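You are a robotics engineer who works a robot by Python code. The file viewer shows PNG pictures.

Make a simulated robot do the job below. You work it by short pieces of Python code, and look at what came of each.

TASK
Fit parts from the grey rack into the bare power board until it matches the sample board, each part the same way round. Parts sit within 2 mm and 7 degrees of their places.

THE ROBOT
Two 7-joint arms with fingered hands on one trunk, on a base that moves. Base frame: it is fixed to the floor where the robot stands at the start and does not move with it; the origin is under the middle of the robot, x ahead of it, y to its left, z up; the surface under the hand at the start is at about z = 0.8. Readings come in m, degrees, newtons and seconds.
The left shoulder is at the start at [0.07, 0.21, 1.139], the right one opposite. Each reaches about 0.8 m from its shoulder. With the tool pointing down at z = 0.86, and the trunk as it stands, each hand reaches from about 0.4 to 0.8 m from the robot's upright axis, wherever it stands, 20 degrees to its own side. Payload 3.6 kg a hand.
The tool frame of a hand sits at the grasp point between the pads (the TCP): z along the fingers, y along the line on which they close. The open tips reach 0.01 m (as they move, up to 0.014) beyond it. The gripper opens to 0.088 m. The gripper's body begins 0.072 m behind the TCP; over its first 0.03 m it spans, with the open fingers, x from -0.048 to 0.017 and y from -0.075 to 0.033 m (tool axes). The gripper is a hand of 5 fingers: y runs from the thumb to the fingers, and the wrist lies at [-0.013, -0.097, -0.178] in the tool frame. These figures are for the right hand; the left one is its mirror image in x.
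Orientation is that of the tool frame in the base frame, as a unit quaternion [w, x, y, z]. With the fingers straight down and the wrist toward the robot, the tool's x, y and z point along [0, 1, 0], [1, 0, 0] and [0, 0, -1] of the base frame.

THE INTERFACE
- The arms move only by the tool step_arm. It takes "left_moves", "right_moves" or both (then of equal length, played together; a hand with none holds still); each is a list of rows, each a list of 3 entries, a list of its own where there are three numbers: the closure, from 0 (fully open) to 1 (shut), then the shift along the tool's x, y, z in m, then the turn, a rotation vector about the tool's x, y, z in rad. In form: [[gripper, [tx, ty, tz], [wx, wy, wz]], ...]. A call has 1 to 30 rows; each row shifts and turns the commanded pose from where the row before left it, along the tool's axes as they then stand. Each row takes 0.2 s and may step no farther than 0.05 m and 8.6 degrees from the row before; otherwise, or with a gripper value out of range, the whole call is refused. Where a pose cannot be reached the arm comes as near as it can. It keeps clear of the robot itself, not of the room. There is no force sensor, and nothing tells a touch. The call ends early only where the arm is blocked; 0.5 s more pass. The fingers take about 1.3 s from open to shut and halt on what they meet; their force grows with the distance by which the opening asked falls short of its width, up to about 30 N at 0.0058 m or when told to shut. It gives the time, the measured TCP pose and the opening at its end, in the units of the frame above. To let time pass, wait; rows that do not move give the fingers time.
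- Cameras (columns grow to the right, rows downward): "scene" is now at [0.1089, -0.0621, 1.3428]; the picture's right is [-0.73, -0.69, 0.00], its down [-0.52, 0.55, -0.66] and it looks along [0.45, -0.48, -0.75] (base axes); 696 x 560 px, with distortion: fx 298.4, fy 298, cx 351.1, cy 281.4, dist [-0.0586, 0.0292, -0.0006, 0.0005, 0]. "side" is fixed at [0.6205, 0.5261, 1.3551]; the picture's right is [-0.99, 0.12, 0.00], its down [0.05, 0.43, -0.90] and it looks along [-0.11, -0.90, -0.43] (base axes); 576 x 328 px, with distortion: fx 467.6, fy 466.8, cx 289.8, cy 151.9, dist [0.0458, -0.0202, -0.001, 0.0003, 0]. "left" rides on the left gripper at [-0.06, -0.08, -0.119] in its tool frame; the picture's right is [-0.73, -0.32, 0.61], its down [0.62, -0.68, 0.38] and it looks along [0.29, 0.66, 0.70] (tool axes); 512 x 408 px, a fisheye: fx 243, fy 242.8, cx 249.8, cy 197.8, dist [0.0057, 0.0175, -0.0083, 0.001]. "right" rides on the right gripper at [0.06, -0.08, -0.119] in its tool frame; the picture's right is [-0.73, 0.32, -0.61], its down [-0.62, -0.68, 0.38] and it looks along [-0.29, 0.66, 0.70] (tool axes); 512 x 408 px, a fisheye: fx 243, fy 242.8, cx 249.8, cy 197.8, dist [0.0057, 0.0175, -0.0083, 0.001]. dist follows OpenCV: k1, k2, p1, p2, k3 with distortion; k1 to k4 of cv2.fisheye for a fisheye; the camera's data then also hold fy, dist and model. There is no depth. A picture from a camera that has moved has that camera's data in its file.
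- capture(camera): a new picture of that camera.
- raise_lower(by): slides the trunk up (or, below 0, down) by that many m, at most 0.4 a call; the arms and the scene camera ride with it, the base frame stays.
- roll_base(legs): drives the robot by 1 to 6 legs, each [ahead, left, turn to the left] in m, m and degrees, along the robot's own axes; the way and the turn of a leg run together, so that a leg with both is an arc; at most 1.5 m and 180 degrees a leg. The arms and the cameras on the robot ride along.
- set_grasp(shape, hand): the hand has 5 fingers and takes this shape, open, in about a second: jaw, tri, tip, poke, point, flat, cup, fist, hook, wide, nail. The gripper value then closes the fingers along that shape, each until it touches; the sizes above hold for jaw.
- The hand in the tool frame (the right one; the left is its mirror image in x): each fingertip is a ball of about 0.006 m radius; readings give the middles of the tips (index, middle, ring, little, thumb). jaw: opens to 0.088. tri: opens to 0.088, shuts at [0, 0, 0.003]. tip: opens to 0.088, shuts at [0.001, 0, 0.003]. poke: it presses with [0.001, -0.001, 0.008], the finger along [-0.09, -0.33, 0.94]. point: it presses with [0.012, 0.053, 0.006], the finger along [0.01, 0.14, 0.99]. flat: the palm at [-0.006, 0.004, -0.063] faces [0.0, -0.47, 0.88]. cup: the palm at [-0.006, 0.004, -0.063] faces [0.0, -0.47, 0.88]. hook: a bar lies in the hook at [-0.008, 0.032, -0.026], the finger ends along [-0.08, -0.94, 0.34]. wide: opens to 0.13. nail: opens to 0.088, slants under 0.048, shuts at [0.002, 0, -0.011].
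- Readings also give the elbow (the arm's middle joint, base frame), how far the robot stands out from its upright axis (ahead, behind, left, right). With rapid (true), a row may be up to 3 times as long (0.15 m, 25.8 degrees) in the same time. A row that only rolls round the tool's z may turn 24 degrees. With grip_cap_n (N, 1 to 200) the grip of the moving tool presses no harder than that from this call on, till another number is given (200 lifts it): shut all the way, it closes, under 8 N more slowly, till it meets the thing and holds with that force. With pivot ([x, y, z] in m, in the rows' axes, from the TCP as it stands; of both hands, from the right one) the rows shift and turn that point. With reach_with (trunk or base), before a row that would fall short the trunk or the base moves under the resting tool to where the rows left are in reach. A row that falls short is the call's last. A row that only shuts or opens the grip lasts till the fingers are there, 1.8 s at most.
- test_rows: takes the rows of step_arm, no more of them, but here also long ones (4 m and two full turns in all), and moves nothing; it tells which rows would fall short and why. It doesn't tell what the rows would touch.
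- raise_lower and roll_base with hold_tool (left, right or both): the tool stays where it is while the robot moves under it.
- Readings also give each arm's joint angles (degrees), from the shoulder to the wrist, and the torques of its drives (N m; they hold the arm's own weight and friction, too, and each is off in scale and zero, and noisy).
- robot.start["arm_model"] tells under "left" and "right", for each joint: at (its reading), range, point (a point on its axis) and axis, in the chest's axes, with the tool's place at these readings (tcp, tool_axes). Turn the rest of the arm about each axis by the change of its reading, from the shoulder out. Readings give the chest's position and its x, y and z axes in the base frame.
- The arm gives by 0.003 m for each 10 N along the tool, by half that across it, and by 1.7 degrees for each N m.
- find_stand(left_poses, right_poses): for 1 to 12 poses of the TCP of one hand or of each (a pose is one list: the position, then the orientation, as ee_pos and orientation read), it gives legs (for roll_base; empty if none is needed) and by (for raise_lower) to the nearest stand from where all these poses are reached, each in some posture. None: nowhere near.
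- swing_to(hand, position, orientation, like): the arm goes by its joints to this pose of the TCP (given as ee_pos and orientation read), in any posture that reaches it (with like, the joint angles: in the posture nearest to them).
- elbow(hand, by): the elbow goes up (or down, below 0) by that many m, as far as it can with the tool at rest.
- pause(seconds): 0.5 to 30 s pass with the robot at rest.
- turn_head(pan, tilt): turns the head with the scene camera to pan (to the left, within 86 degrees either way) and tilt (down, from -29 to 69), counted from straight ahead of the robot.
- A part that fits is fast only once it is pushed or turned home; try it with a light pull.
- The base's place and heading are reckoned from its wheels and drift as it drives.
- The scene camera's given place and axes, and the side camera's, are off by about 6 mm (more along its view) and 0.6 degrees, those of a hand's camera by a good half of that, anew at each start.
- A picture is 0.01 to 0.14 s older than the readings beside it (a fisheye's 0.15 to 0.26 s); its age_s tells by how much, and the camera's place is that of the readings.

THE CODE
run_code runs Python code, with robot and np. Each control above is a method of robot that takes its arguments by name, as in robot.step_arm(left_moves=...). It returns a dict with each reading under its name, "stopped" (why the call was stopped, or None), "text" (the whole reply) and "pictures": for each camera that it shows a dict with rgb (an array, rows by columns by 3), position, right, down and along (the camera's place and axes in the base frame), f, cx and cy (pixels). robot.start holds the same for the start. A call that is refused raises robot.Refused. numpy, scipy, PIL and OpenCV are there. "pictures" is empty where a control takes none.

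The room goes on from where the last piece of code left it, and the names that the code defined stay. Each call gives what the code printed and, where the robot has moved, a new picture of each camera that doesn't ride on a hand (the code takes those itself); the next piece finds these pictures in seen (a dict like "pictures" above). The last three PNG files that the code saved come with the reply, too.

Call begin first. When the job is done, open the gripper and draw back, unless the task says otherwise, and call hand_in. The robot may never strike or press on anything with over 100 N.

Request:
begin()

```text
The code runs in /workdir/runs/start0.
time: 0.0
left_ee_pos: [0.5614, -0.0897, 1.1535]
left_orientation: [-0.001, 0.707, 0.707, -0.001]
left_finger_gap: 0.0876
left_shape: jaw
left_fingertips: [[-0.0048, 0.0491, 0.0015], [0.0086, 0.0496, 0.003], [0.0229, 0.0503, -0.0004], [0.0358, 0.0483, -0.0159], [0.0004, -0.0505, 0.0003]]
left_joint angles: [121.4, 1.0, -97.6, 70.6, 87.3, -80.8, 70.2]
left_joint torques: [12.91, 1.32, 5.95, -2.42, -0.45, 0.15, -0.03]
left_elbow: [0.3368, 0.1848, 1.2935]
right_ee_pos: [0.3457, -0.4025, 1.0469]
right_orientation: [-0.001, 0.706, 0.708, 0.0]
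right_finger_gap: 0.0876
right_shape: jaw
right_fingertips: [[0.0056, 0.0491, 0.0019], [-0.0091, 0.049, 0.0026], [-0.0233, 0.0502, -0.0002], [-0.0359, 0.0476, -0.0156], [0.0001, -0.0508, 0.0]]
right_joint angles: [-61.7, 69.3, 88.4, 135.3, 85.2, -81.0, 25.0]
right_joint torques: [0.99, 3.91, 6.87, -0.43, -0.24, 0.5, 0.09]
right_elbow: [-0.0032, -0.5066, 1.1003]
trunk travel left (down, up): [-0.675, 0.265]
robot x, y, heading: [-0.0003, -0.0013, 0.1]
stands out: [0.626, 0.267, 0.267, 0.572]
chest position: [0.0014, -0.0023, 1.139]
chest axes: [[1.0, 0.0, -0.002], [0.0, 1.0, 0.0018], [0.002, -0.0018, 1.0]]
head pan, tilt: [-46.7, 48.8]
at 0 s; pictures: scene, side
```

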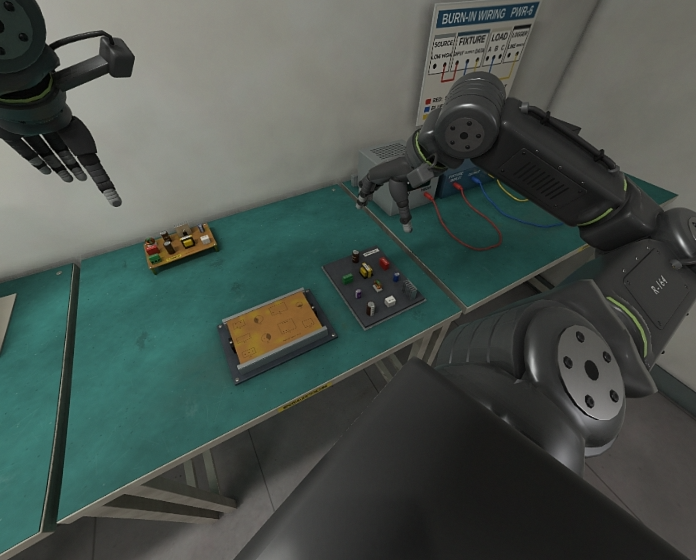

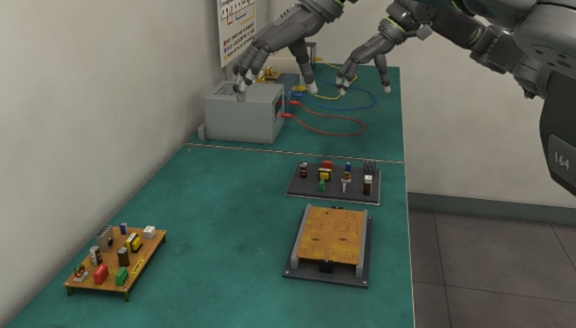

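```python
import numpy as np, cv2, os
from PIL import Image
print(robot.start.keys())
for k,v in robot.start['pictures'].items():
    print(k,{a:(b if a!='rgb' else b.shape) for a,b in v.items()})
print(robot.start['arm_model'])
print([m for m in dir(robot) if not m.startswith('_')])
print(os.getcwd(), os.listdir('.'))
r=robot.capture(camera='right'); print(r.keys()); print({a:(b if a!='rgb' else b.shape) for a,b in r['pictures']['right'].items()})
l=robot.capture(camera='left')
Image.fromarray(r['pictures']['right']['rgb']).resize((1024,816),Image.LANCZOS).save('r.png')
Image.fromarray(l['pictures']['left']['rgb']).resize((1024,816),Image.LANCZOS).save('l.png')
s=robot.start['pictures']['scene']['rgb']
Image.fromarray(s[200:400,120:440]).resize((1280,800),Image.LANCZOS).save('s.png')
```

```text
dict_keys(['stopped', 'text', 'time', 'left_ee_pos', 'left_orientation', 'left_finger_gap', 'left_shape', 'left_fingertips', 'left_joint angles', 'left_joint torques', 'left_elbow', 'right_ee_pos', 'right_orientation', 'right_finger_gap', 'right_shape', 'right_fingertips', 'right_joint angles', 'right_joint torques', 'right_elbow', 'trunk travel left (down, up)', 'robot x, y, heading', 'stands out', 'chest position', 'chest axes', 'head pan, tilt', 'pictures', 'arm_model'])
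scene {'position': array([ 0.1089, -0.0621,  1.3428]), 'right': array([-7.272e-01, -6.864e-01,  2.000e-04]), 'down': array([-0.5179,  0.5485, -0.6564]), 'along': array([ 0.4505, -0.4775, -0.7544]), 'f': 298.4, 'cx': 351.1, 'cy': 281.4, 'fy': 298.0, 'dist': array([-0.0586,  0.0292, -0.0006,  0.0005,  0.    ]), 'model': 'radial', 'age_s': 0.048, 'rgb': (560, 696, 3)}
right {'position': array([ 0.2646, -0.3444,  1.1677]), 'right': array([ 0.3236, -0.7272,  0.6053]), 'down': array([-0.681 , -0.6231, -0.3847]), 'along': array([ 0.657 , -0.2877, -0.6968]), 'f': 243.0, 'cx': 249.8, 'cy': 197.8, 'fy': 242.8, 'dist': array([ 0.0057,  0.0175, -0.0083,  0.001 ]), 'model': 'fisheye', 'age_s': 0.226, 'rgb': (408, 512, 3)}
left {'position': array([ 0.4821, -0.1495,  1.2758]), 'right': array([-0.3227, -0.7263, -0.607 ]), 'down': array([-0.6827,  0.6228, -0.3823]), 'along': array([ 0.6556,  0.291 , -0.6968]), 'f': 243.0, 'cx': 249.8, 'cy': 197.8, 'fy': 242.8, 'dist': array([ 0.0057,  0.0175, -0.0083,  0.001 ]), 'model': 'fisheye', 'age_s': 0.176, 'rgb': (408, 512, 3)}
side {'position': array([0.6205, 0.5261, 1.3551]), 'right': array([-0.9927,  0.1208,  0.    ]), 'down': array([ 0.0519,  0.427 , -0.9028]), 'along': array([-0.109 , -0.8961, -0.4302]), 'f': 467.6, 'cx': 289.8, 'cy': 151.9, 'fy': 466.8, 'dist': array([ 0.0458, -0.0202, -0.001 ,  0.0003,  0.    ]), 'model': 'radial', 'age_s': 0.095, 'rgb': (328, 576, 3)}
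{'left': {'at': [121.45, 0.96, -97.61, 70.56, 87.27, -80.82, 70.24], 'range': [[-66.0, 170.0], [-23.0, 147.0], [-147.0, 147.0], [2.0, 144.0], [-164.0, 164.0], [-81.0, 81.0], [-172.0, 172.0]], 'point': [[0.0677, 0.1445, 0.0], [0.0677, 0.2124, -0.0001], [0.1461, 0.214, 0.048], [0.3315, 0.189, 0.1574], [0.3879, 0.1125, 0.18], [0.4596, -0.0715, 0.1954], [0.4928, -0.0716, 0.1516]], 'axis': [[0.0, -1.0, 0.0018], [-0.5234, 0.0016, 0.8521], [-0.852, -0.0177, -0.5233], [0.5169, 0.1308, -0.846], [-0.3622, 0.9289, -0.0777], [-0.7502, -0.34, -0.5672], [-0.6039, 0.0029, 0.797]], 'slides': [False, False, False, False, False, False, False], 'tcp': [0.5569, -0.0847, 0.0179], 'tool_axes': [[0.0001, 1.0, -0.0036], [1.0, -0.0001, 0.0026], [0.0026, -0.0036, -1.0]]}, 'right': {'at': [-61.68, 69.32, 88.42, 135.34, 85.24, -80.96, 24.96], 'range': [[-66.0, 170.0], [-23.0, 147.0], [-147.0, 147.0], [2.0, 144.0], [-164.0, 164.0], [-81.0, 81.0], [-172.0, 172.0]], 'point': [[0.0677, -0.1403, 0.0005], [0.0677, -0.2082, 0.0007], [0.0392, -0.2943, -0.0147], [-0.0032, -0.5055, -0.0381], [0.0831, -0.493, 0.0059], [0.2431, -0.4102, 0.088], [0.2763, -0.4103, 0.0442]], 'axis': [[0.0, -1.0, 0.0018], [-0.4762, 0.0016, 0.8794], [-0.3105, -0.9359, -0.1664], [-0.4534, -0.0081, 0.8913], [0.8081, 0.4181, 0.4149], [0.3371, -0.9059, 0.2564], [0.604, -0.0008, -0.797]], 'slides': [False, False, False, False, False, False, False], 'tcp': [0.3404, -0.3978, -0.0895], 'tool_axes': [[-0.0009, 1.0, -0.0017], [1.0, 0.0009, 0.0027], [0.0027, -0.0016, -1.0]]}}
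['Refused', 'start']
/workdir/runs/start0 ['now.json', '.link', '.new', '.mark', '.shown', 'printed.txt', 'pics']
dict_keys(['stopped', 'text', 'taken', 'pictures'])
{'position': array([ 0.2646, -0.3444,  1.1677]), 'right': array([ 0.3236, -0.7272,  0.6053]), 'down': array([-0.681 , -0.6231, -0.3847]), 'along': array([ 0.657 , -0.2877, -0.6968]), 'f': 243.0, 'cx': 249.8, 'cy': 197.8, 'fy': 242.8, 'dist': array([ 0.0057,  0.0175, -0.0083,  0.001 ]), 'model': 'fisheye', 'age_s': 0.226, 'rgb': (408, 512, 3)}
at 0 s; pictures: r.png, l.png, s.png
```

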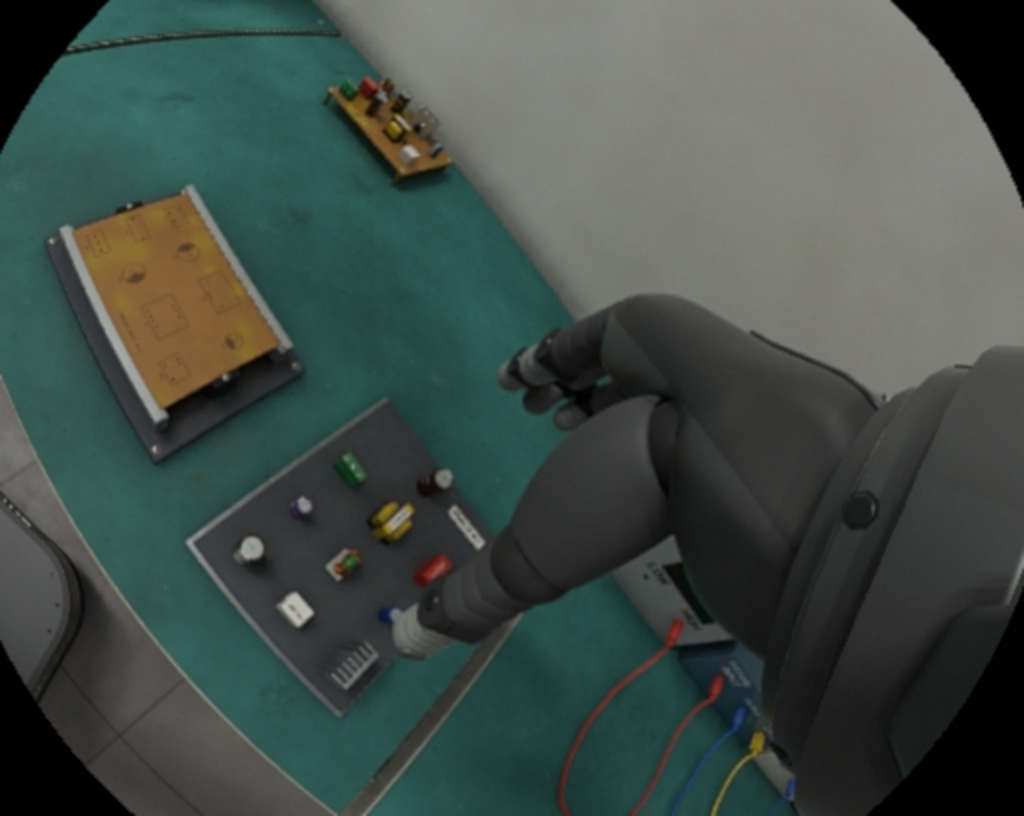

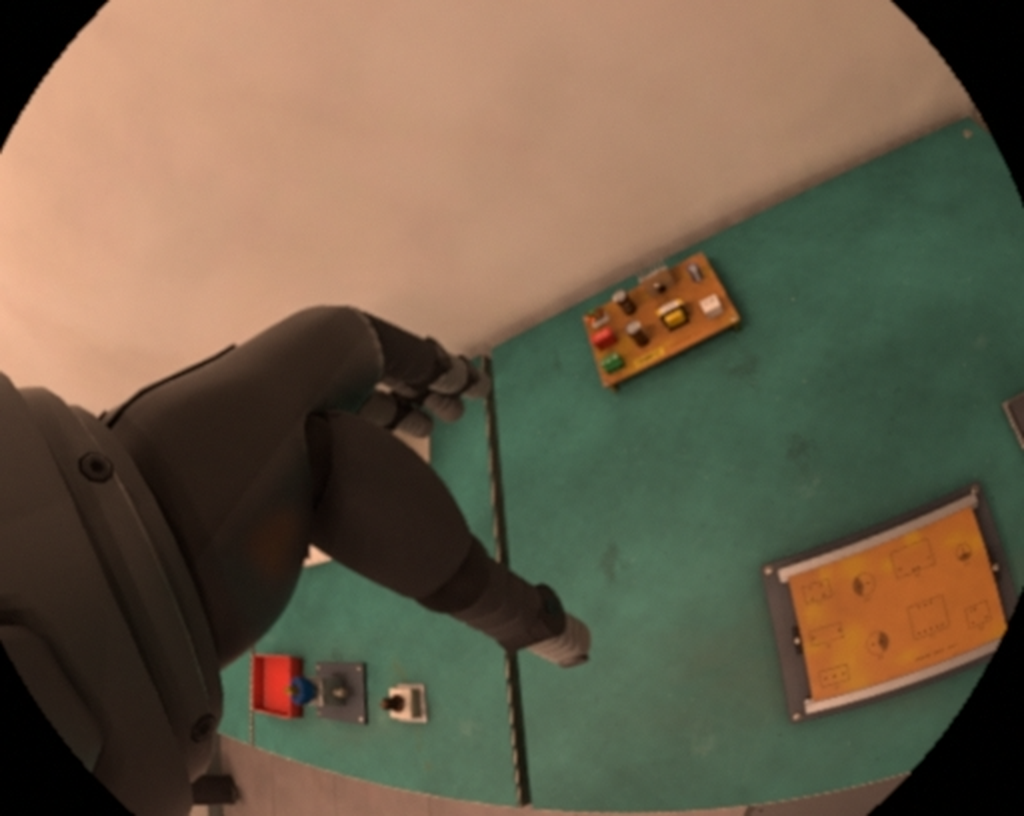

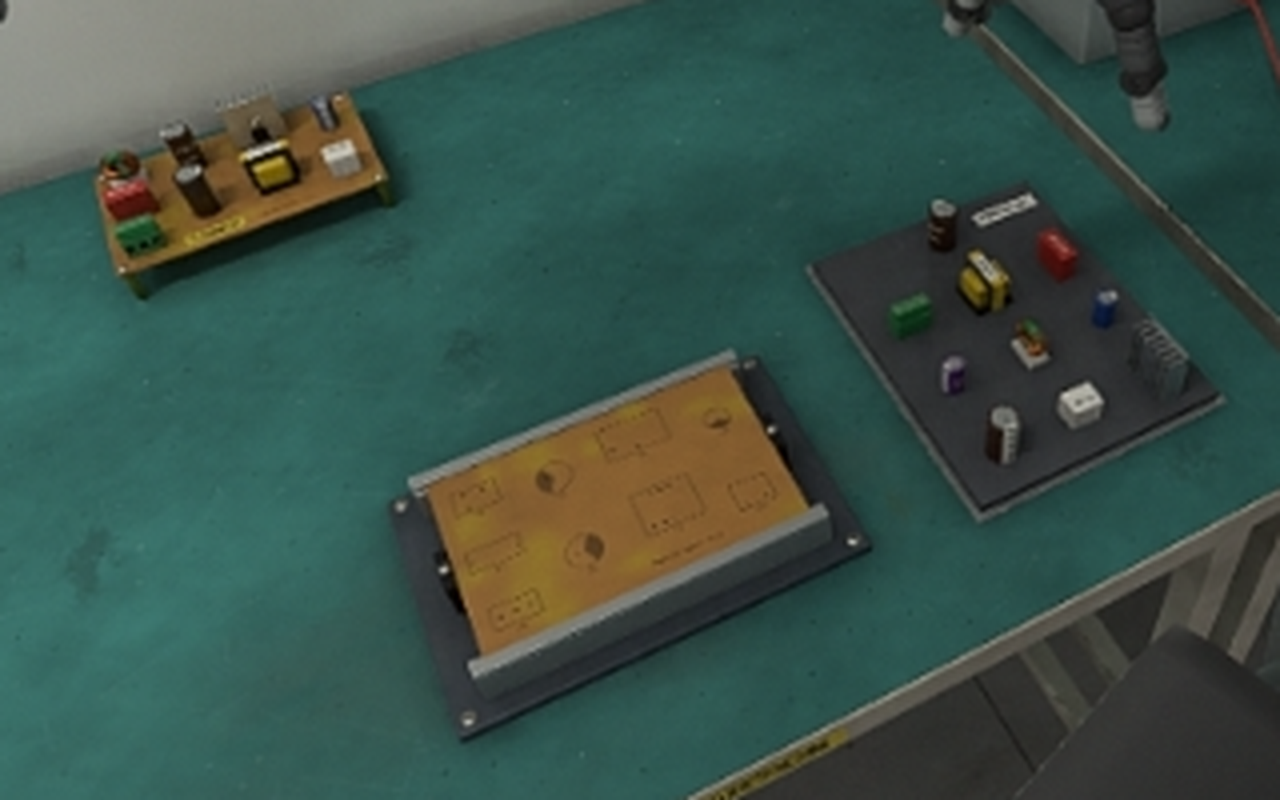

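```python
import time, json, pickle
lib = r'''
import numpy as np, cv2, time, pickle
from PIL import Image, ImageDraw
from scipy.spatial.transform import Rotation as Rot
from scipy.optimize import least_squares
np.set_printoptions(precision=4, suppress=True, linewidth=160)
def q2R(q): return Rot.from_quat([q[1],q[2],q[3],q[0]]).as_matrix()
def R2q(R):
    q=Rot.from_matrix(R).as_quat(); return [float(q[3]),float(q[0]),float(q[1]),float(q[2])]
def rv(v): return Rot.from_rotvec(v).as_matrix()
def Rz(d): return rv([0,0,np.radians(d)])
def Rx(d): return rv([np.radians(d),0,0])
def Ry(d): return rv([0,np.radians(d),0])
R0=np.array([[0,1,0],[1,0,0],[0,0,-1.]])
def camR(c):
    M=np.stack([c['right'],c['down'],c['along']],1).astype(float)
    U,S,Vt=np.linalg.svd(M); return U@Vt
def proj_c(c,Pc):
    Pc=np.asarray(Pc,float); x,y,z=Pc[...,0],Pc[...,1],Pc[...,2]; d=c['dist']
    if c['model']=='fisheye':
        r=np.hypot(x,y)+1e-12; th=np.arctan2(r,z); t2=th*th
        td=th*(1+d[0]*t2+d[1]*t2**2+d[2]*t2**3+d[3]*t2**4)
        u=td*x/r; v=td*y/r
    else:
        a=x/z; b=y/z; r2=a*a+b*b; k=1+d[0]*r2+d[1]*r2**2+d[4]*r2**3
        u=a*k+2*d[2]*a*b+d[3]*(r2+2*a*a); v=b*k+d[2]*(r2+2*b*b)+2*d[3]*a*b
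    return np.stack([c['f']*u+c['cx'],c['fy']*v+c['cy']],-1)
def proj(c,P):
    return proj_c(c,(np.asarray(P,float)-c['position'])@camR(c))
def ray_c(c,uv):
    uv=np.asarray(uv,float); u=(uv[...,0]-c['cx'])/c['f']; v=(uv[...,1]-c['cy'])/c['fy']; d=c['dist']
    if c['model']=='fisheye':
        td=np.hypot(u,v)+1e-12; th=td.copy()
        for i in range(12):
            t2=th*th; th=td/(1+d[0]*t2+d[1]*t2**2+d[2]*t2**3+d[3]*t2**4)
        return np.stack([np.sin(th)*u/td,np.sin(th)*v/td,np.cos(th)],-1)
    a,b=u.copy(),v.copy()
    for i in range(20):
        r2=a*a+b*b; k=1+d[0]*r2+d[1]*r2**2+d[4]*r2**3
        a,b=(u-2*d[2]*a*b-d[3]*(r2+2*a*a))/k,(v-d[2]*(r2+2*b*b)-2*d[3]*a*b)/k
    w=np.stack([a,b,np.ones_like(a)],-1); return w/np.linalg.norm(w,axis=-1,keepdims=True)
def ray(c,uv): return ray_c(c,uv)@camR(c).T
def onz(c,uv,z):
    w=ray(c,uv); t=(z-c['position'][2])/w[...,2]; return c['position']+w*t[...,None]
def tri(obs):
    A=np.zeros((3,3)); b=np.zeros(3)
    for c,uv in obs:
        w=ray(c,uv); M=np.eye(3)-np.outer(w,w); A+=M; b+=M@c['position']
    P=np.linalg.solve(A,b); return P,[float(np.linalg.norm(proj(c,P)-uv)) for c,uv in obs]
def ortho(c,cx,cy,z,w,h,res=0.00025):
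    # picture: up = +x, left = +y ; w along y, h along x
    W=int(round(w/res)); H=int(round(h/res))
    jj,ii=np.meshgrid(np.arange(W),np.arange(H))
    P=np.stack([cx-(ii-(H-1)/2)*res,cy-(jj-(W-1)/2)*res,np.full(ii.shape,z)],-1)
    uv=proj(c,P).astype(np.float32)
    return cv2.remap(c['rgb'],uv[...,0],uv[...,1],cv2.INTER_CUBIC)
def look(c,P,span,size=800,up=(0,0,1)):
    # virtual pinhole view centred on P with span m across at P
    P=np.asarray(P,float); a=P-c['position']; D=np.linalg.norm(a); a/=D
    r=np.cross(a,np.array(up,float)); r/=np.linalg.norm(r); d=np.cross(a,r)
    if np.isscalar(size): size=(size,size)
    f=size[0]*D/span
    v=dict(position=c['position'],right=r,down=d,along=a,f=f,fy=f,cx=(size[0]-1)/2,cy=(size[1]-1)/2,dist=np.zeros(5),model='radial')
    jj,ii=np.meshgrid(np.arange(size[0]),np.arange(size[1]))
    W=a+((jj-v['cx'])/f)[...,None]*r+((ii-v['cy'])/f)[...,None]*d
    uv=proj_c(c,W@camR(c)).astype(np.float32)
    v['rgb']=cv2.remap(c['rgb'],uv[...,0],uv[...,1],cv2.INTER_CUBIC)
    return v
def save(a,name,scale=1):
    im=Image.fromarray(np.clip(a,0,255).astype(np.uint8))
    if scale!=1: im=im.resize((int(im.width*scale),int(im.height*scale)),Image.BICUBIC)
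    im.save(name)
def gain(a,g=1.0,gam=1.0):
    return np.clip(255*(np.clip(a.astype(float)*g,0,255)/255)**gam,0,255).astype(np.uint8)
'''
open('lib.py','w').write(lib); exec(lib)
S=robot.start['pictures']
sc,sd,cr,cl=S['scene'],S['side'],S['right'],S['left']
def s2(u,v): return np.array([120+u/4-0.375,200+v/4-0.375])
print('fixture corners')
print(tri([(sc,s2(468,719)),(sd,np.array([365,283.])),(cr,np.array([52,241])/2),(cl,np.array([797,716])/2)]))
print(tri([(sc,s2(401,507)),(sd,np.array([288,272.])),(cl,np.array([768,570])/2)]))
print(tri([(sc,s2(853,541)),(cr,np.array([155,450])/2)]))
print(tri([(sc,s2(749,364)),(cr,np.array([297,368])/2)]))
print('board')
print(tri([(sc,s2(583,549)),(cr,np.array([133,273])/2),(cl,np.array([879,642])/2)]))
print(tri([(sc,s2(716,418)),(cr,np.array([234,341])/2),(cl,np.array([963,552])/2)]))
print('rack')
print(tri([(sc,s2(808,268)),(cr,np.array([386,400])/2)]))
print(tri([(sc,s2(980,518)),(cr,np.array([188,542])/2)]))
print(tri([(sc,s2(1224,400)),(cr,np.array([340,715])/2)]))
print('sample')
print(tri([(sc,s2(121,272)),(cl,np.array([606,384])/2),(sd,np.array([128,292.]))]))
print(tri([(sc,s2(388,178)),(cl,np.array([740,320])/2),(sd,np.array([167,231.]))]))
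print(tri([(sc,s2(346,93)),(cl,np.array([704,253])/2)]))
print('wall',onz(sc,np.array([[80,260.],[340,180.]]),0.8), 'front',onz(sc,np.array([[60,522.],[460,315.]]),0.8))
```

```text
fixture corners
(array([ 0.414 , -0.0775,  0.809 ]), [1.1630238965762834, 2.6164396878878113, 2.770197596130379, 1.3779471047121201])
(array([ 0.5432, -0.1182,  0.8111]), [0.9301150015164855, 1.4945913703069864, 0.4943547223673464])
(array([ 0.3518, -0.2709,  0.8049]), [2.2971410903746663, 3.2795957244504694])
(array([ 0.488 , -0.3153,  0.7953]), [1.4668365623168704, 1.9850775522105732])
board
(array([ 0.4324, -0.1659,  0.8326]), [2.1056181316466946, 2.1117000329045927, 0.6001213763538611])
(array([ 0.4474, -0.2643,  0.8311]), [2.161462058282168, 2.1993217039086375, 1.0820382910198392])
rack
(array([ 0.5279, -0.3986,  0.7857]), [1.2407247017884153, 1.6708618272298206])
(array([ 0.3149, -0.3291,  0.801 ]), [2.411936715529723, 3.567140313311105])
(array([ 0.2643, -0.4837,  0.8056]), [2.943069228873151, 4.3496841657330405])
sample
(array([ 0.808 , -0.0856,  0.8265]), [1.0858727363925795, 1.0289374411531735, 0.6228102915673546])
(array([ 0.7627, -0.2453,  0.827 ]), [1.3788876898187734, 1.163453428559832, 1.5359977927765756])
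(array([ 0.8664, -0.2733,  0.8248]), [1.8087519664789058, 1.9944103645833537])
wall [[ 1.0079  0.0342  0.8   ]
 [ 0.7801 -0.7174  0.8   ]] front [[ 0.4221  0.2133  0.8   ]
 [ 0.1902 -0.4992  0.8   ]]
at 0 s; pictures: none, as the robot has not moved
```

```python
lib2=r'''
AM=robot.start['arm_model']
ST=dict(robot.start)
GRIP={'left':0.0,'right':0.0}
SHOTS=[]
def upd(r):
    for k,v in r.items():
        if k not in('pictures',): ST[k]=v
    if r.get('stopped'): print('STOPPED:',r['stopped'])
    return r
def pose(h): return np.array(ST[h+'_ee_pos'],float), q2R(ST[h+'_orientation'])
def chest():
    return np.array(ST['chest position'],float), np.array(ST['chest axes'],float).T
def fk(h,q,full=False):
    m=AM[h]; R=np.eye(3); t=np.zeros(3); pts=[]; axs=[]
    for i in range(7):
        p=np.array(m['point'][i]); a=np.array(m['axis'][i]); a=a/np.linalg.norm(a)
        pts.append(R@p+t); axs.append(R@a)
        Ri=rv(a*np.radians(q[i]-m['at'][i])); ti=p-Ri@p
        t=R@ti+t; R=R@Ri
    cp,cR=chest()
    P=cR@(R@np.array(m['tcp'])+t)+cp; RR=cR@R@np.array(m['tool_axes']).T
    if full: return P,RR,np.array(pts)@cR.T+cp,np.array(axs)@cR.T
    return P,RR
def ik(h,P,R,q0,margin=3,w=0.0):
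    rg=np.array(AM[h]['range']); lo=rg[:,0]+margin; hi=rg[:,1]-margin
    q0=np.clip(np.array(q0,float),lo+1e-3,hi-1e-3)
    def f(q):
        p,r=fk(h,q); return np.r_[(p-P)*1000,np.degrees(Rot.from_matrix(r@R.T).as_rotvec())*2,w*(q-q0)]
    def J(q):
        p,r,pts,axs=fk(h,q,True)
        return np.vstack([np.cross(axs,p-pts).T*1000*np.pi/180,axs.T*2,w*np.eye(7)])
    s=least_squares(f,q0,jac=J,bounds=(lo,hi),max_nfev=60)
    return s.x,float(np.linalg.norm(s.fun[:6]))
def rows_to(h,P,R,g=None,step=0.03,astep=7.0,frm=None,n=None):
    p0,r0=pose(h) if frm is None else frm
    if g is None: g=GRIP[h]
    dv=Rot.from_matrix(r0.T@R).as_rotvec(); dp=np.asarray(P,float)-p0
    if n is None: n=max(1,int(np.ceil(np.linalg.norm(dp)/step)),int(np.ceil(np.degrees(np.linalg.norm(dv))/astep)))
    rows=[]
    for i in range(n):
        ri=r0@rv(dv*i/n); rows.append([float(g),(ri.T@dp/n).tolist(),(dv/n).tolist()])
    return rows
def run(h,rows,**kw):
    r=None
    for i in range(0,len(rows),30):
        r=upd(robot.step_arm(**{h+'_moves':rows[i:i+30]},**kw))
        GRIP[h]=rows[min(i+29,len(rows)-1)][0]
        if r.get('stopped'): break
    return r
def err(h,P,R):
    p,r=pose(h); return (p-P)*1000, np.degrees(Rot.from_matrix(r@R.T).as_rotvec())
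def goto(h,P,R,g=None,step=0.03,astep=7.0,quiet=False,**kw):
    P=np.asarray(P,float)
    r=run(h,rows_to(h,P,R,g,step,astep),**kw)
    e=err(h,P,R)
    if not quiet: print(h,'at',pose(h)[0],'err mm',e[0].round(1),'deg',e[1].round(2),'q',ST[h+'_joint angles'])
    return r
def shot(cam,tag=''):
    c=robot.capture(camera=cam)['pictures'][cam]; c=dict(c); c['cam']=cam; c['tag']=tag; c['id']=len(SHOTS)
    if cam in('left','right'):
        c['tp'],c['tR']=pose(cam); c['q']=list(ST[cam+'_joint angles']); c['tips']=np.array(ST[cam+'_fingertips'])
    c['rp'],c['rR']=pose('right'); c['base']=list(ST['robot x, y, heading'])
    SHOTS.append(c); return c
def down(yaw): return Rz(yaw)@R0
'''
open('lib2.py','w').write(lib2); exec(lib2)
print(fk('right',ST['right_joint angles']),pose('right'))
rng=np.random.default_rng(0)
def reach(h,P,R,n=6):
    rg=np.array(AM[h]['range']); best=None
    seeds=[ST[h+'_joint angles'],[30,30,0,70,0,0,0],[30,40,40,70,60,-50,0]]+[rng.uniform(rg[:,0],rg[:,1])*0.7 for i in range(n)]
    for s in seeds:
        q,e=ik(h,P,R,s)
        if best is None or e<best[1]: best=(q,e)
        if e<0.5: break
    return best
for name,P in [('board',[0.45,-0.2,0.85]),('rack',[0.39,-0.44,0.83])]:
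    for yaw in range(-180,180,30):
        q,e=reach('right',np.array(P),down(yaw)); print(name,yaw,q.round(0),round(e,1))
t=robot.test_rows(right_moves=rows_to('right',np.array([0.39,-0.44,0.93]),down(0)))
print(t['text'])
```

```text
(array([ 0.3415, -0.4003,  1.0479]), array([[ 0.001 ,  1.    , -0.0003],
       [ 1.    , -0.001 ,  0.0004],
       [ 0.0003, -0.0003, -1.    ]])) (array([ 0.3457, -0.4025,  1.0469]), array([[-0.0028,  1.    , -0.0014],
       [ 1.    ,  0.0028,  0.0014],
       [ 0.0014, -0.0014, -1.    ]]))
board -180 [ 109.   24. -144.   84.  -38.   78.   30.] 4.1
board -150 [ 111.   20. -144.   91.  128.  -78. -165.] 8.9
board -120 [ 113.   17. -143.  102.  108.  -78. -169.] 16.6
board -90 [ 114.   17. -143.  108.   94.  -78.  168.] 0.0
board -60 [ 113.   26. -141.  120.   70.  -78.  154.] 0.0
board -30 [ 105.   43. -132.  128.   45.  -78.  127.] 0.0
board 0 [-61. 136.  30. 130.  32. -51. 111.] 0.0
board 30 [-62. 124.  32. 125.  39. -29.  69.] 0.0
board 60 [-62. 125.  32. 115. 108. -17. -23.] 0.0
board 90 [-63. 134.  29. 103. 158. -34. -91.] 0.0
board 120 [ 72.  53. -84.  91. 116. -78. -88.] 0.0
board 150 [ 100.   38. -127.   84.  -42.   78.   57.] 0.0
rack -180 [ 93.  -8. 120.  82.  47.  78. -59.] 0.0
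rack -150 [-58. 143.   4.  93. 122. -68. 169.] 0.0
rack -120 [-58. 129.  17. 106.  87. -76. 164.] 0.0
rack -90 [-55. 117.  18. 117.  61. -78. 148.] 0.0
rack -60 [-57.  95.  28. 125.  37. -77. 115.] 0.0
rack -30 [-44.  72.  25. 125.  34. -63.  67.] 0.0
rack 0 [-52.  69.  36. 119.  57. -46.  22.] 0.0
rack 30 [-56.  75.  39. 108.  96. -42. -32.] 0.0
rack 60 [-52.  86.  30.  95. 125. -53. -76.] 0.0
rack 90 [ -51.  113.    6.   84.  160.  -60. -122.] 0.0
rack 120 [ -62.  121.   15.   76.  154.  -74. -141.] 0.0
rack 150 [ -63.  137.    3.   76.  158.  -76. -168.] 0.0
every row is in reach
right fingertips at the last pose, as now bent (base frame): [[0.437, -0.433, 0.929], [0.438, -0.447, 0.928], [0.438, -0.461, 0.931], [0.436, -0.474, 0.947], [0.338, -0.438, 0.929]]
at 0 s; pictures: scene, side
```

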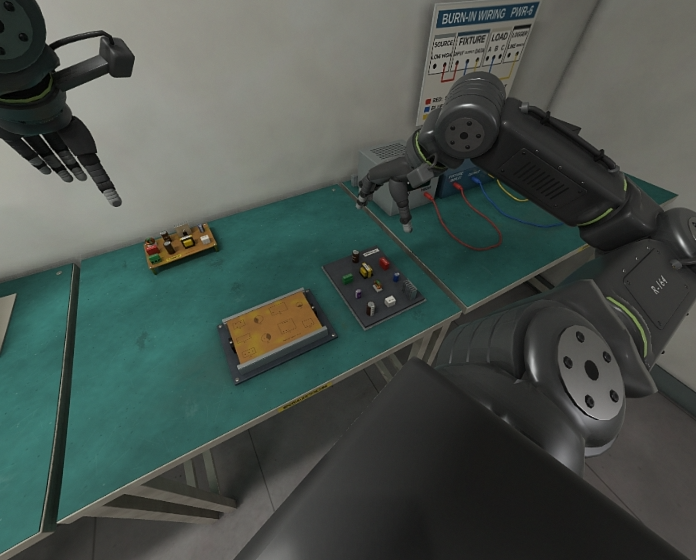

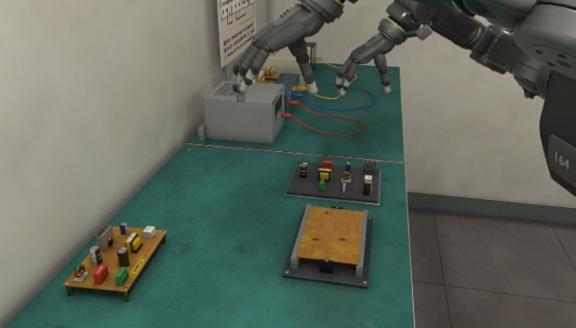

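```python
goto('right',[0.39,-0.50,0.93],down(0))
c=shot('right','rack')
save(c['rgb'],'a.png',2)
save(ortho(c,0.40,-0.44,0.82,0.3,0.3,0.0003),'b.png')
```

```text
right at [ 0.3871 -0.4986  0.931 ] err mm [-2.9  1.4  1. ] deg [0.16 0.   0.16] q [-48.0, 65.3, 56.5, 114.7, 75.0, -64.9, 4.0]
at 2 s; pictures: scene, side, a.png, b.png
```

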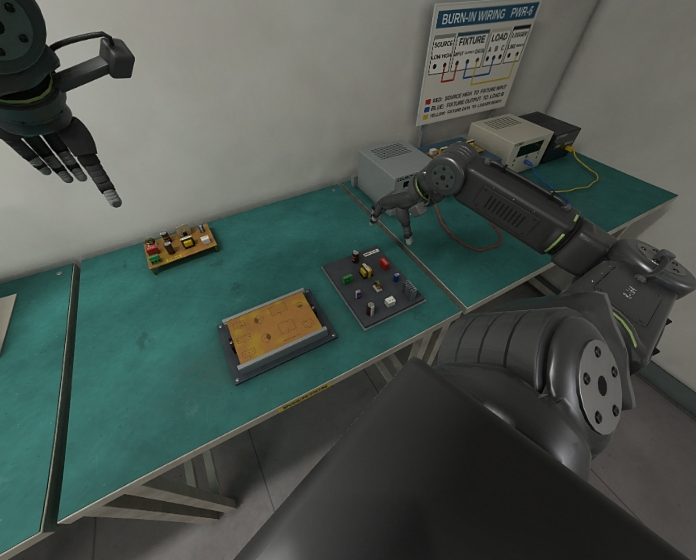

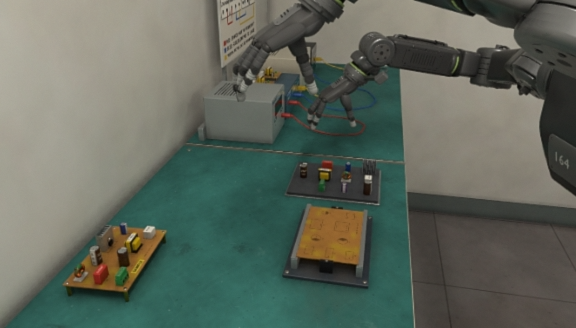

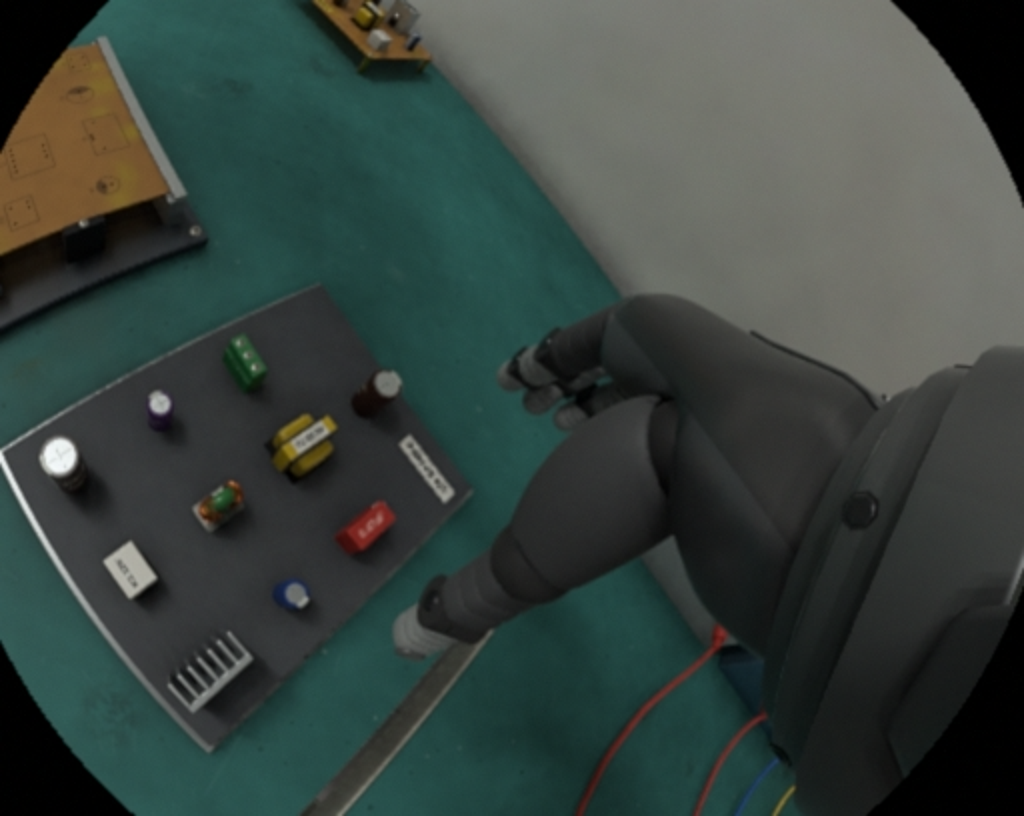

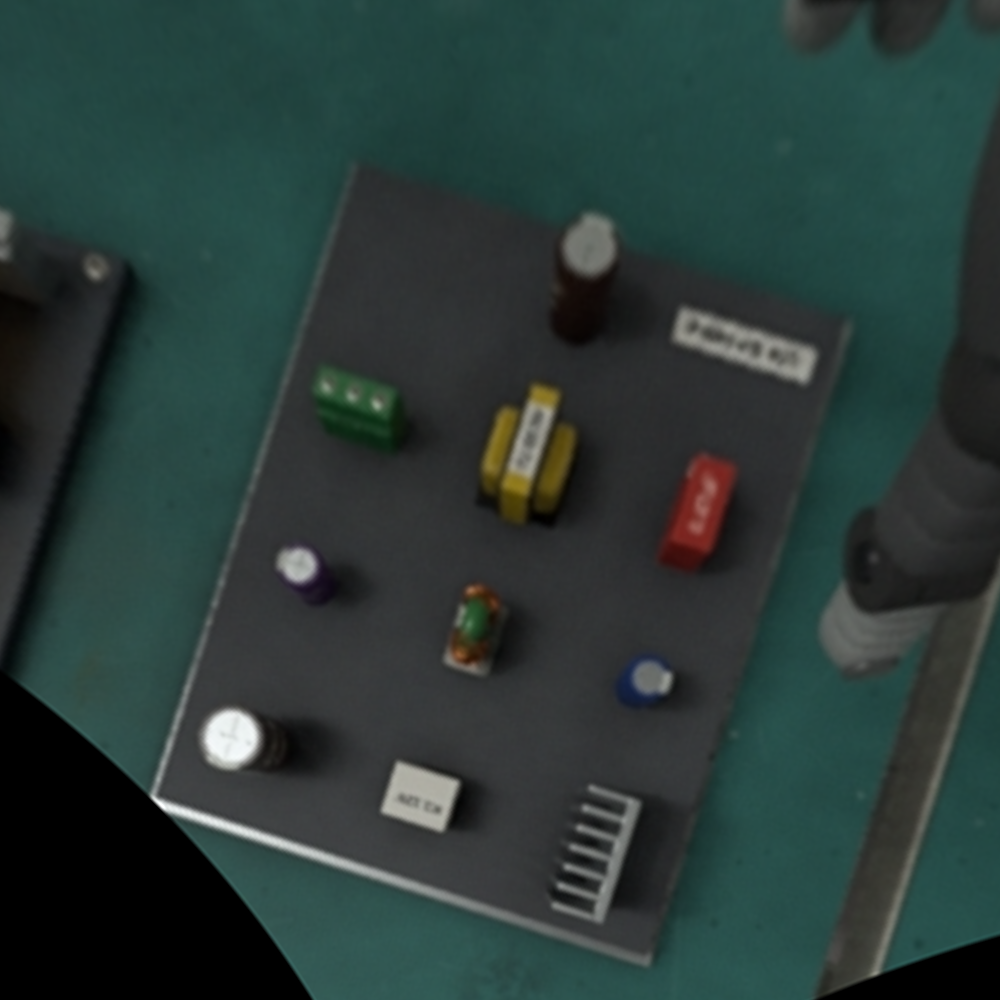

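```python
def fkd(h='right'):
    p,r=fk(h,ST[h+'_joint angles']); return ((pose(h)[0]-p)*1000).round(1), np.degrees(Rot.from_matrix(pose(h)[1]@r.T).as_rotvec()).round(2)
print(fkd())
goto('right',[0.39,-0.50,0.93],down(0)); print(fkd())
goto('right',[0.39,-0.50,0.93],down(0)); print(fkd())
shot('right','rack')
goto('right',[0.45,-0.42,0.93],down(0)); print(fkd()); shot('right','rack')
goto('right',[0.48,-0.30,0.90],down(0)); print(fkd()); c1=shot('right','board')
goto('right',[0.50,-0.23,0.88],down(0)); print(fkd()); c=shot('right','board')
save(c['rgb'],'a.png',2)
save(ortho(c1,0.45,-0.2,0.832,0.26,0.2,0.0002),'b.png')
save(ortho(c,0.45,-0.2,0.832,0.26,0.2,0.0002),'c.png')
print(ST['chest position'],ST['chest axes'],ST['robot x, y, heading'])
```

```text
(array([ 1. , -2.7, -2.1]), array([ 0.09, -0.01,  0.15]))
right at [ 0.3908 -0.4988  0.9299] err mm [ 0.8  1.2 -0.1] deg [-0.08 -0.08 -0.49] q [-47.9, 65.6, 56.0, 114.6, 74.3, -64.3, 4.6]
(array([ 2. , -2.1, -2.3]), array([ 0.17,  0.17, -0.17]))
right at [ 0.391  -0.4997  0.9313] err mm [1.  0.3 1.3] deg [-0.16 -0.16  0.  ] q [-47.9, 65.6, 56.1, 114.2, 74.8, -64.3, 3.8]
(array([ 2.5, -1.6, -0.9]), array([ 0.04,  0.05, -0.01]))
right at [ 0.4484 -0.421   0.927 ] err mm [-1.6 -1.  -3. ] deg [0.08 0.41 0.  ] q [-45.0, 82.2, 42.7, 118.0, 68.1, -56.9, 27.4]
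(array([ 3.1, -2.2, -2.7]), array([-0.02, -0.01,  0.11]))
right at [ 0.4806 -0.2985  0.9021] err mm [0.6 1.5 2.1] deg [ 0.08 -0.08  0.49] q [-51.9, 110.5, 33.9, 124.1, 51.4, -46.6, 69.9]
(array([ 2.3, -1.3, -2. ]), array([0.03, 0.13, 0.1 ]))
right at [ 0.5007 -0.2321  0.8801] err mm [ 0.7 -2.1  0.1] deg [ 0.16  0.   -0.16] q [-57.3, 130.7, 32.1, 121.9, 43.5, -44.2, 94.9]
(array([ 3.2, -0.8, -1.5]), array([ 0.13,  0.1 , -0.09]))
[0.0028, -0.0021, 1.1412] [[1.0, -0.0001, -0.003], [0.0001, 1.0, 0.0013], [0.003, -0.0013, 1.0]] [-0.0003, -0.0013, 0.1]
at 8 s; pictures: scene, side, a.png, b.png, c.png
```

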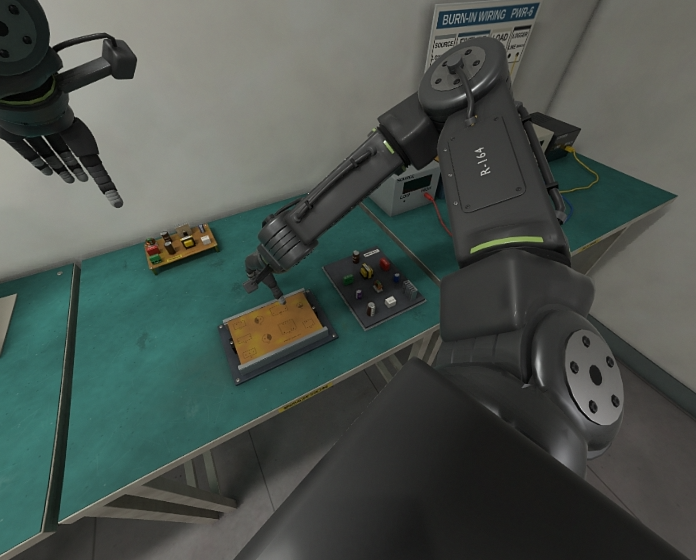

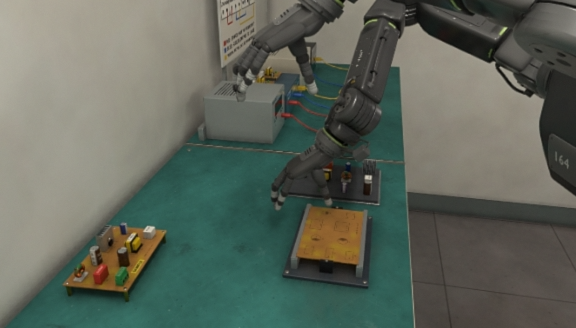

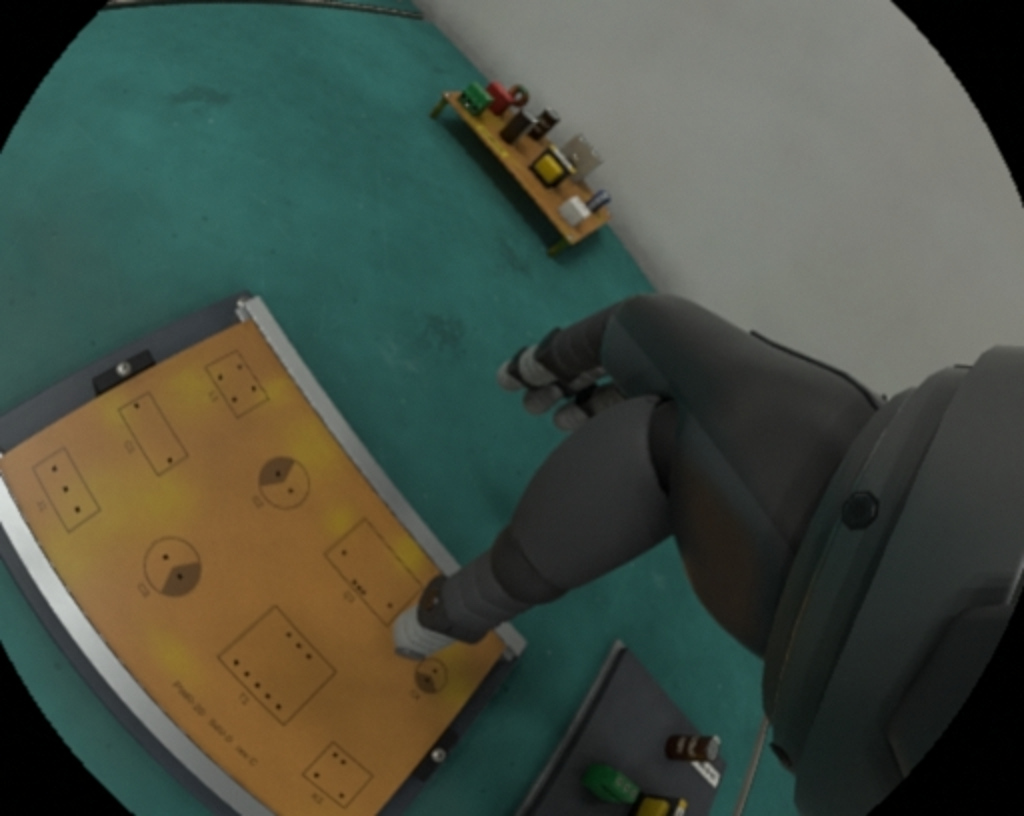

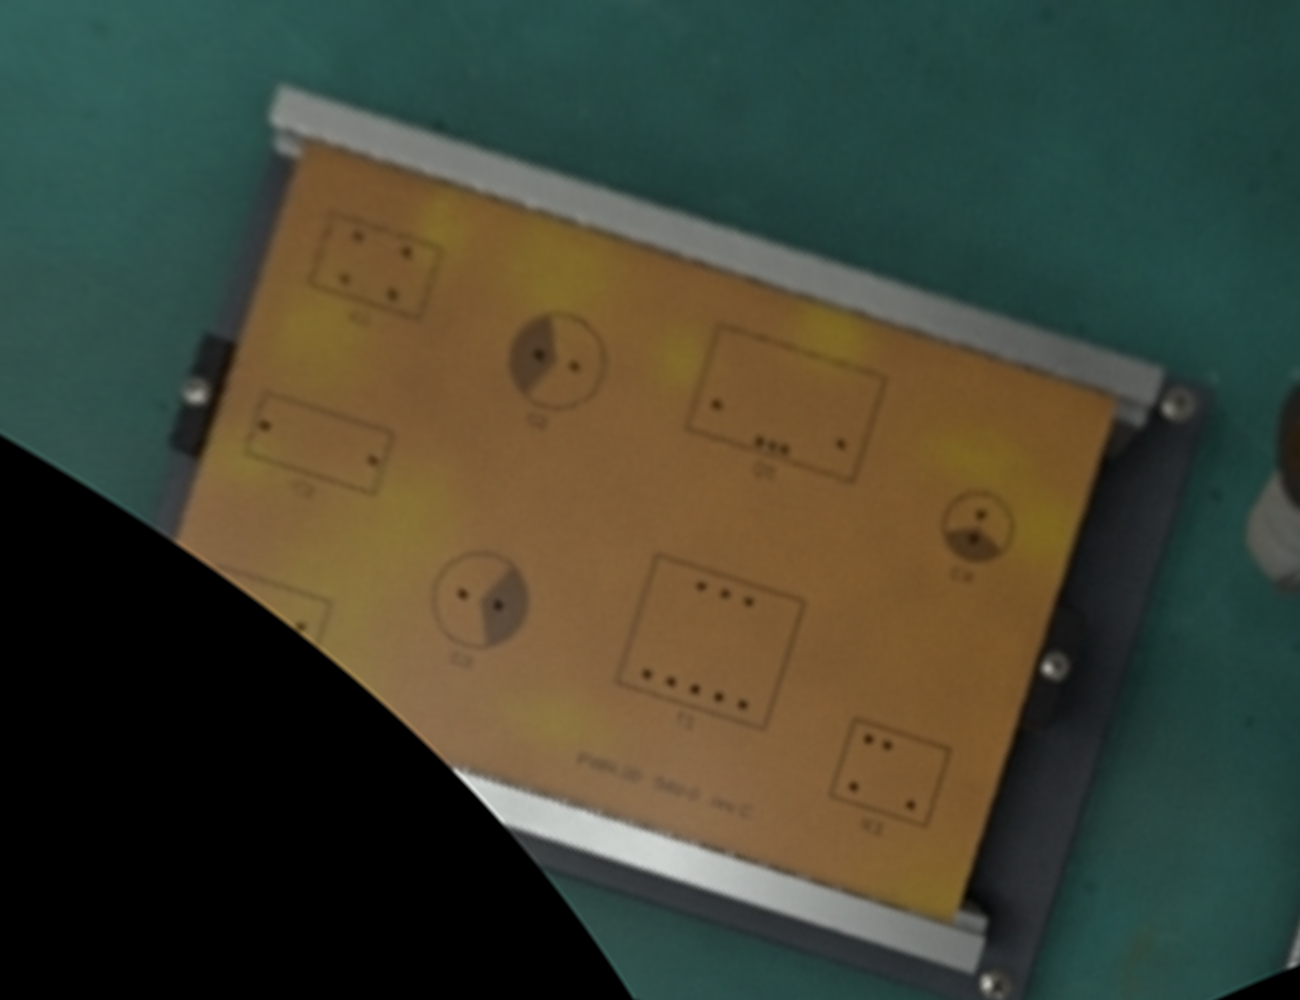

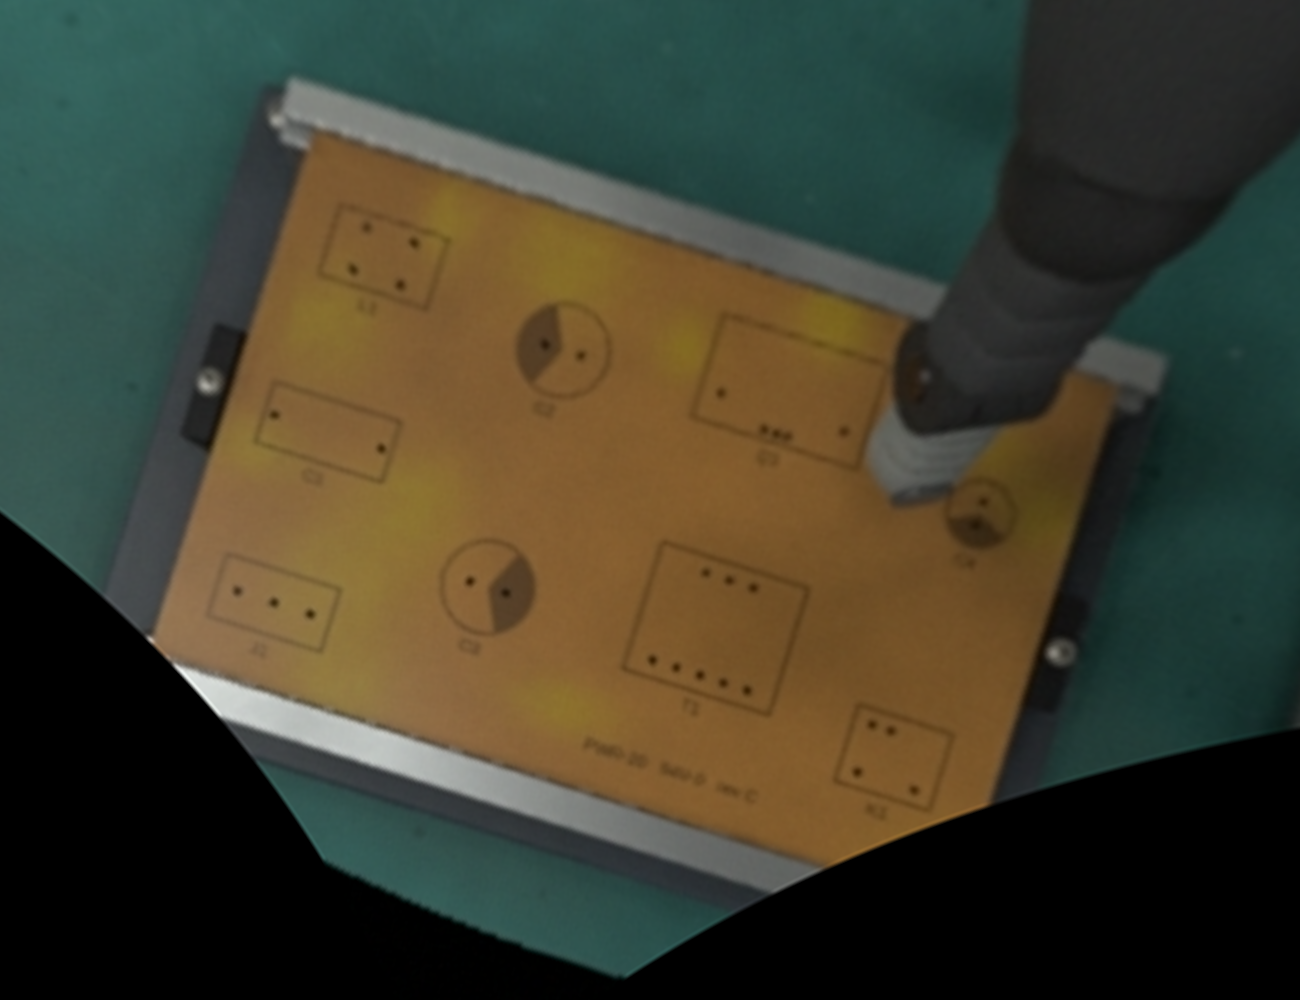

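```python
lib3=r'''
CMD={h:pose(h) for h in ('left','right')}
def mv(h,P,R=None,g=None,step=0.03,astep=7.0,quiet=False,settle=1,n=None,**kw):
    P=np.asarray(P,float); R=CMD[h][1] if R is None else R
    rows=rows_to(h,P,R,g,step,astep,frm=CMD[h],n=n)
    rows+= [[rows[-1][0],[0,0,0],[0,0,0]]]*settle
    r=run(h,rows,**kw)
    CMD[h]=(P.copy(),R.copy())
    e=err(h,P,R)
    if r.get('stopped') or np.abs(e[0]).max()>8:
        print('!! off aim',e, r['text'][:600]); CMD[h]=pose(h)
    if not quiet: print(h,'cmd',P,'read-cmd mm',e[0].round(1),'deg',e[1].round(2),'gap',ST[h+'_finger_gap'],'q',np.round(ST[h+'_joint angles']).astype(int))
    return r
_shot0=shot
def shot(cam,tag=''):
    c=_shot0(cam,tag); c['cmd']={h:(CMD[h][0].copy(),CMD[h][1].copy()) for h in CMD}; return c
def test(h,P,R,frm=None):
    t=robot.test_rows(**{h+'_moves':rows_to(h,np.asarray(P,float),R,None,0.045,8,frm=CMD[h] if frm is None else frm)[:30]}); return t['text']
'''
open('lib3.py','w').write(lib3); exec(lib3)
mv('right',[0.52,-0.23,0.92],down(0))
print(test('right',[0.77,-0.23,0.90],Ry(-15)@down(0)))
print(test('right',[0.80,-0.24,0.90],Ry(-25)@down(0)))
```

```text
right cmd [ 0.52 -0.23  0.92] read-cmd mm [ 0.6 -0.1 -1.2] deg [-0.16 -0.32 -0.16] gap 0.0878 q [-51 133  32 119  54 -42  88]
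right hand would fall short: row 4, 5, 6 (row 4: joint 1, 2 at its end (1 is at the shoulder); short by 0.022 m and 1.0 degrees; another posture of the arm reaches the last pose; with reach_with the robot looks for a place from which the rows are in reach)
right fingertips at the last pose, as now bent (base frame): [[0.817, -0.225, 0.91], [0.818, -0.239, 0.91], [0.817, -0.253, 0.913], [0.811, -0.266, 0.928], [0.721, -0.23, 0.886]]
right hand would fall short: row 4, 5, 6, 7 (row 4: joint 1, 2 at its end (1 is at the shoulder); short by 0.007 m and 1.0 degrees; another posture of the arm reaches the last pose; with reach_with the robot looks for a place from which the rows are in reach)
right fingertips at the last pose, as now bent (base frame): [[0.844, -0.235, 0.919], [0.845, -0.249, 0.918], [0.844, -0.263, 0.921], [0.835, -0.276, 0.935], [0.754, -0.24, 0.878]]
at 9 s; pictures: scene, side
```

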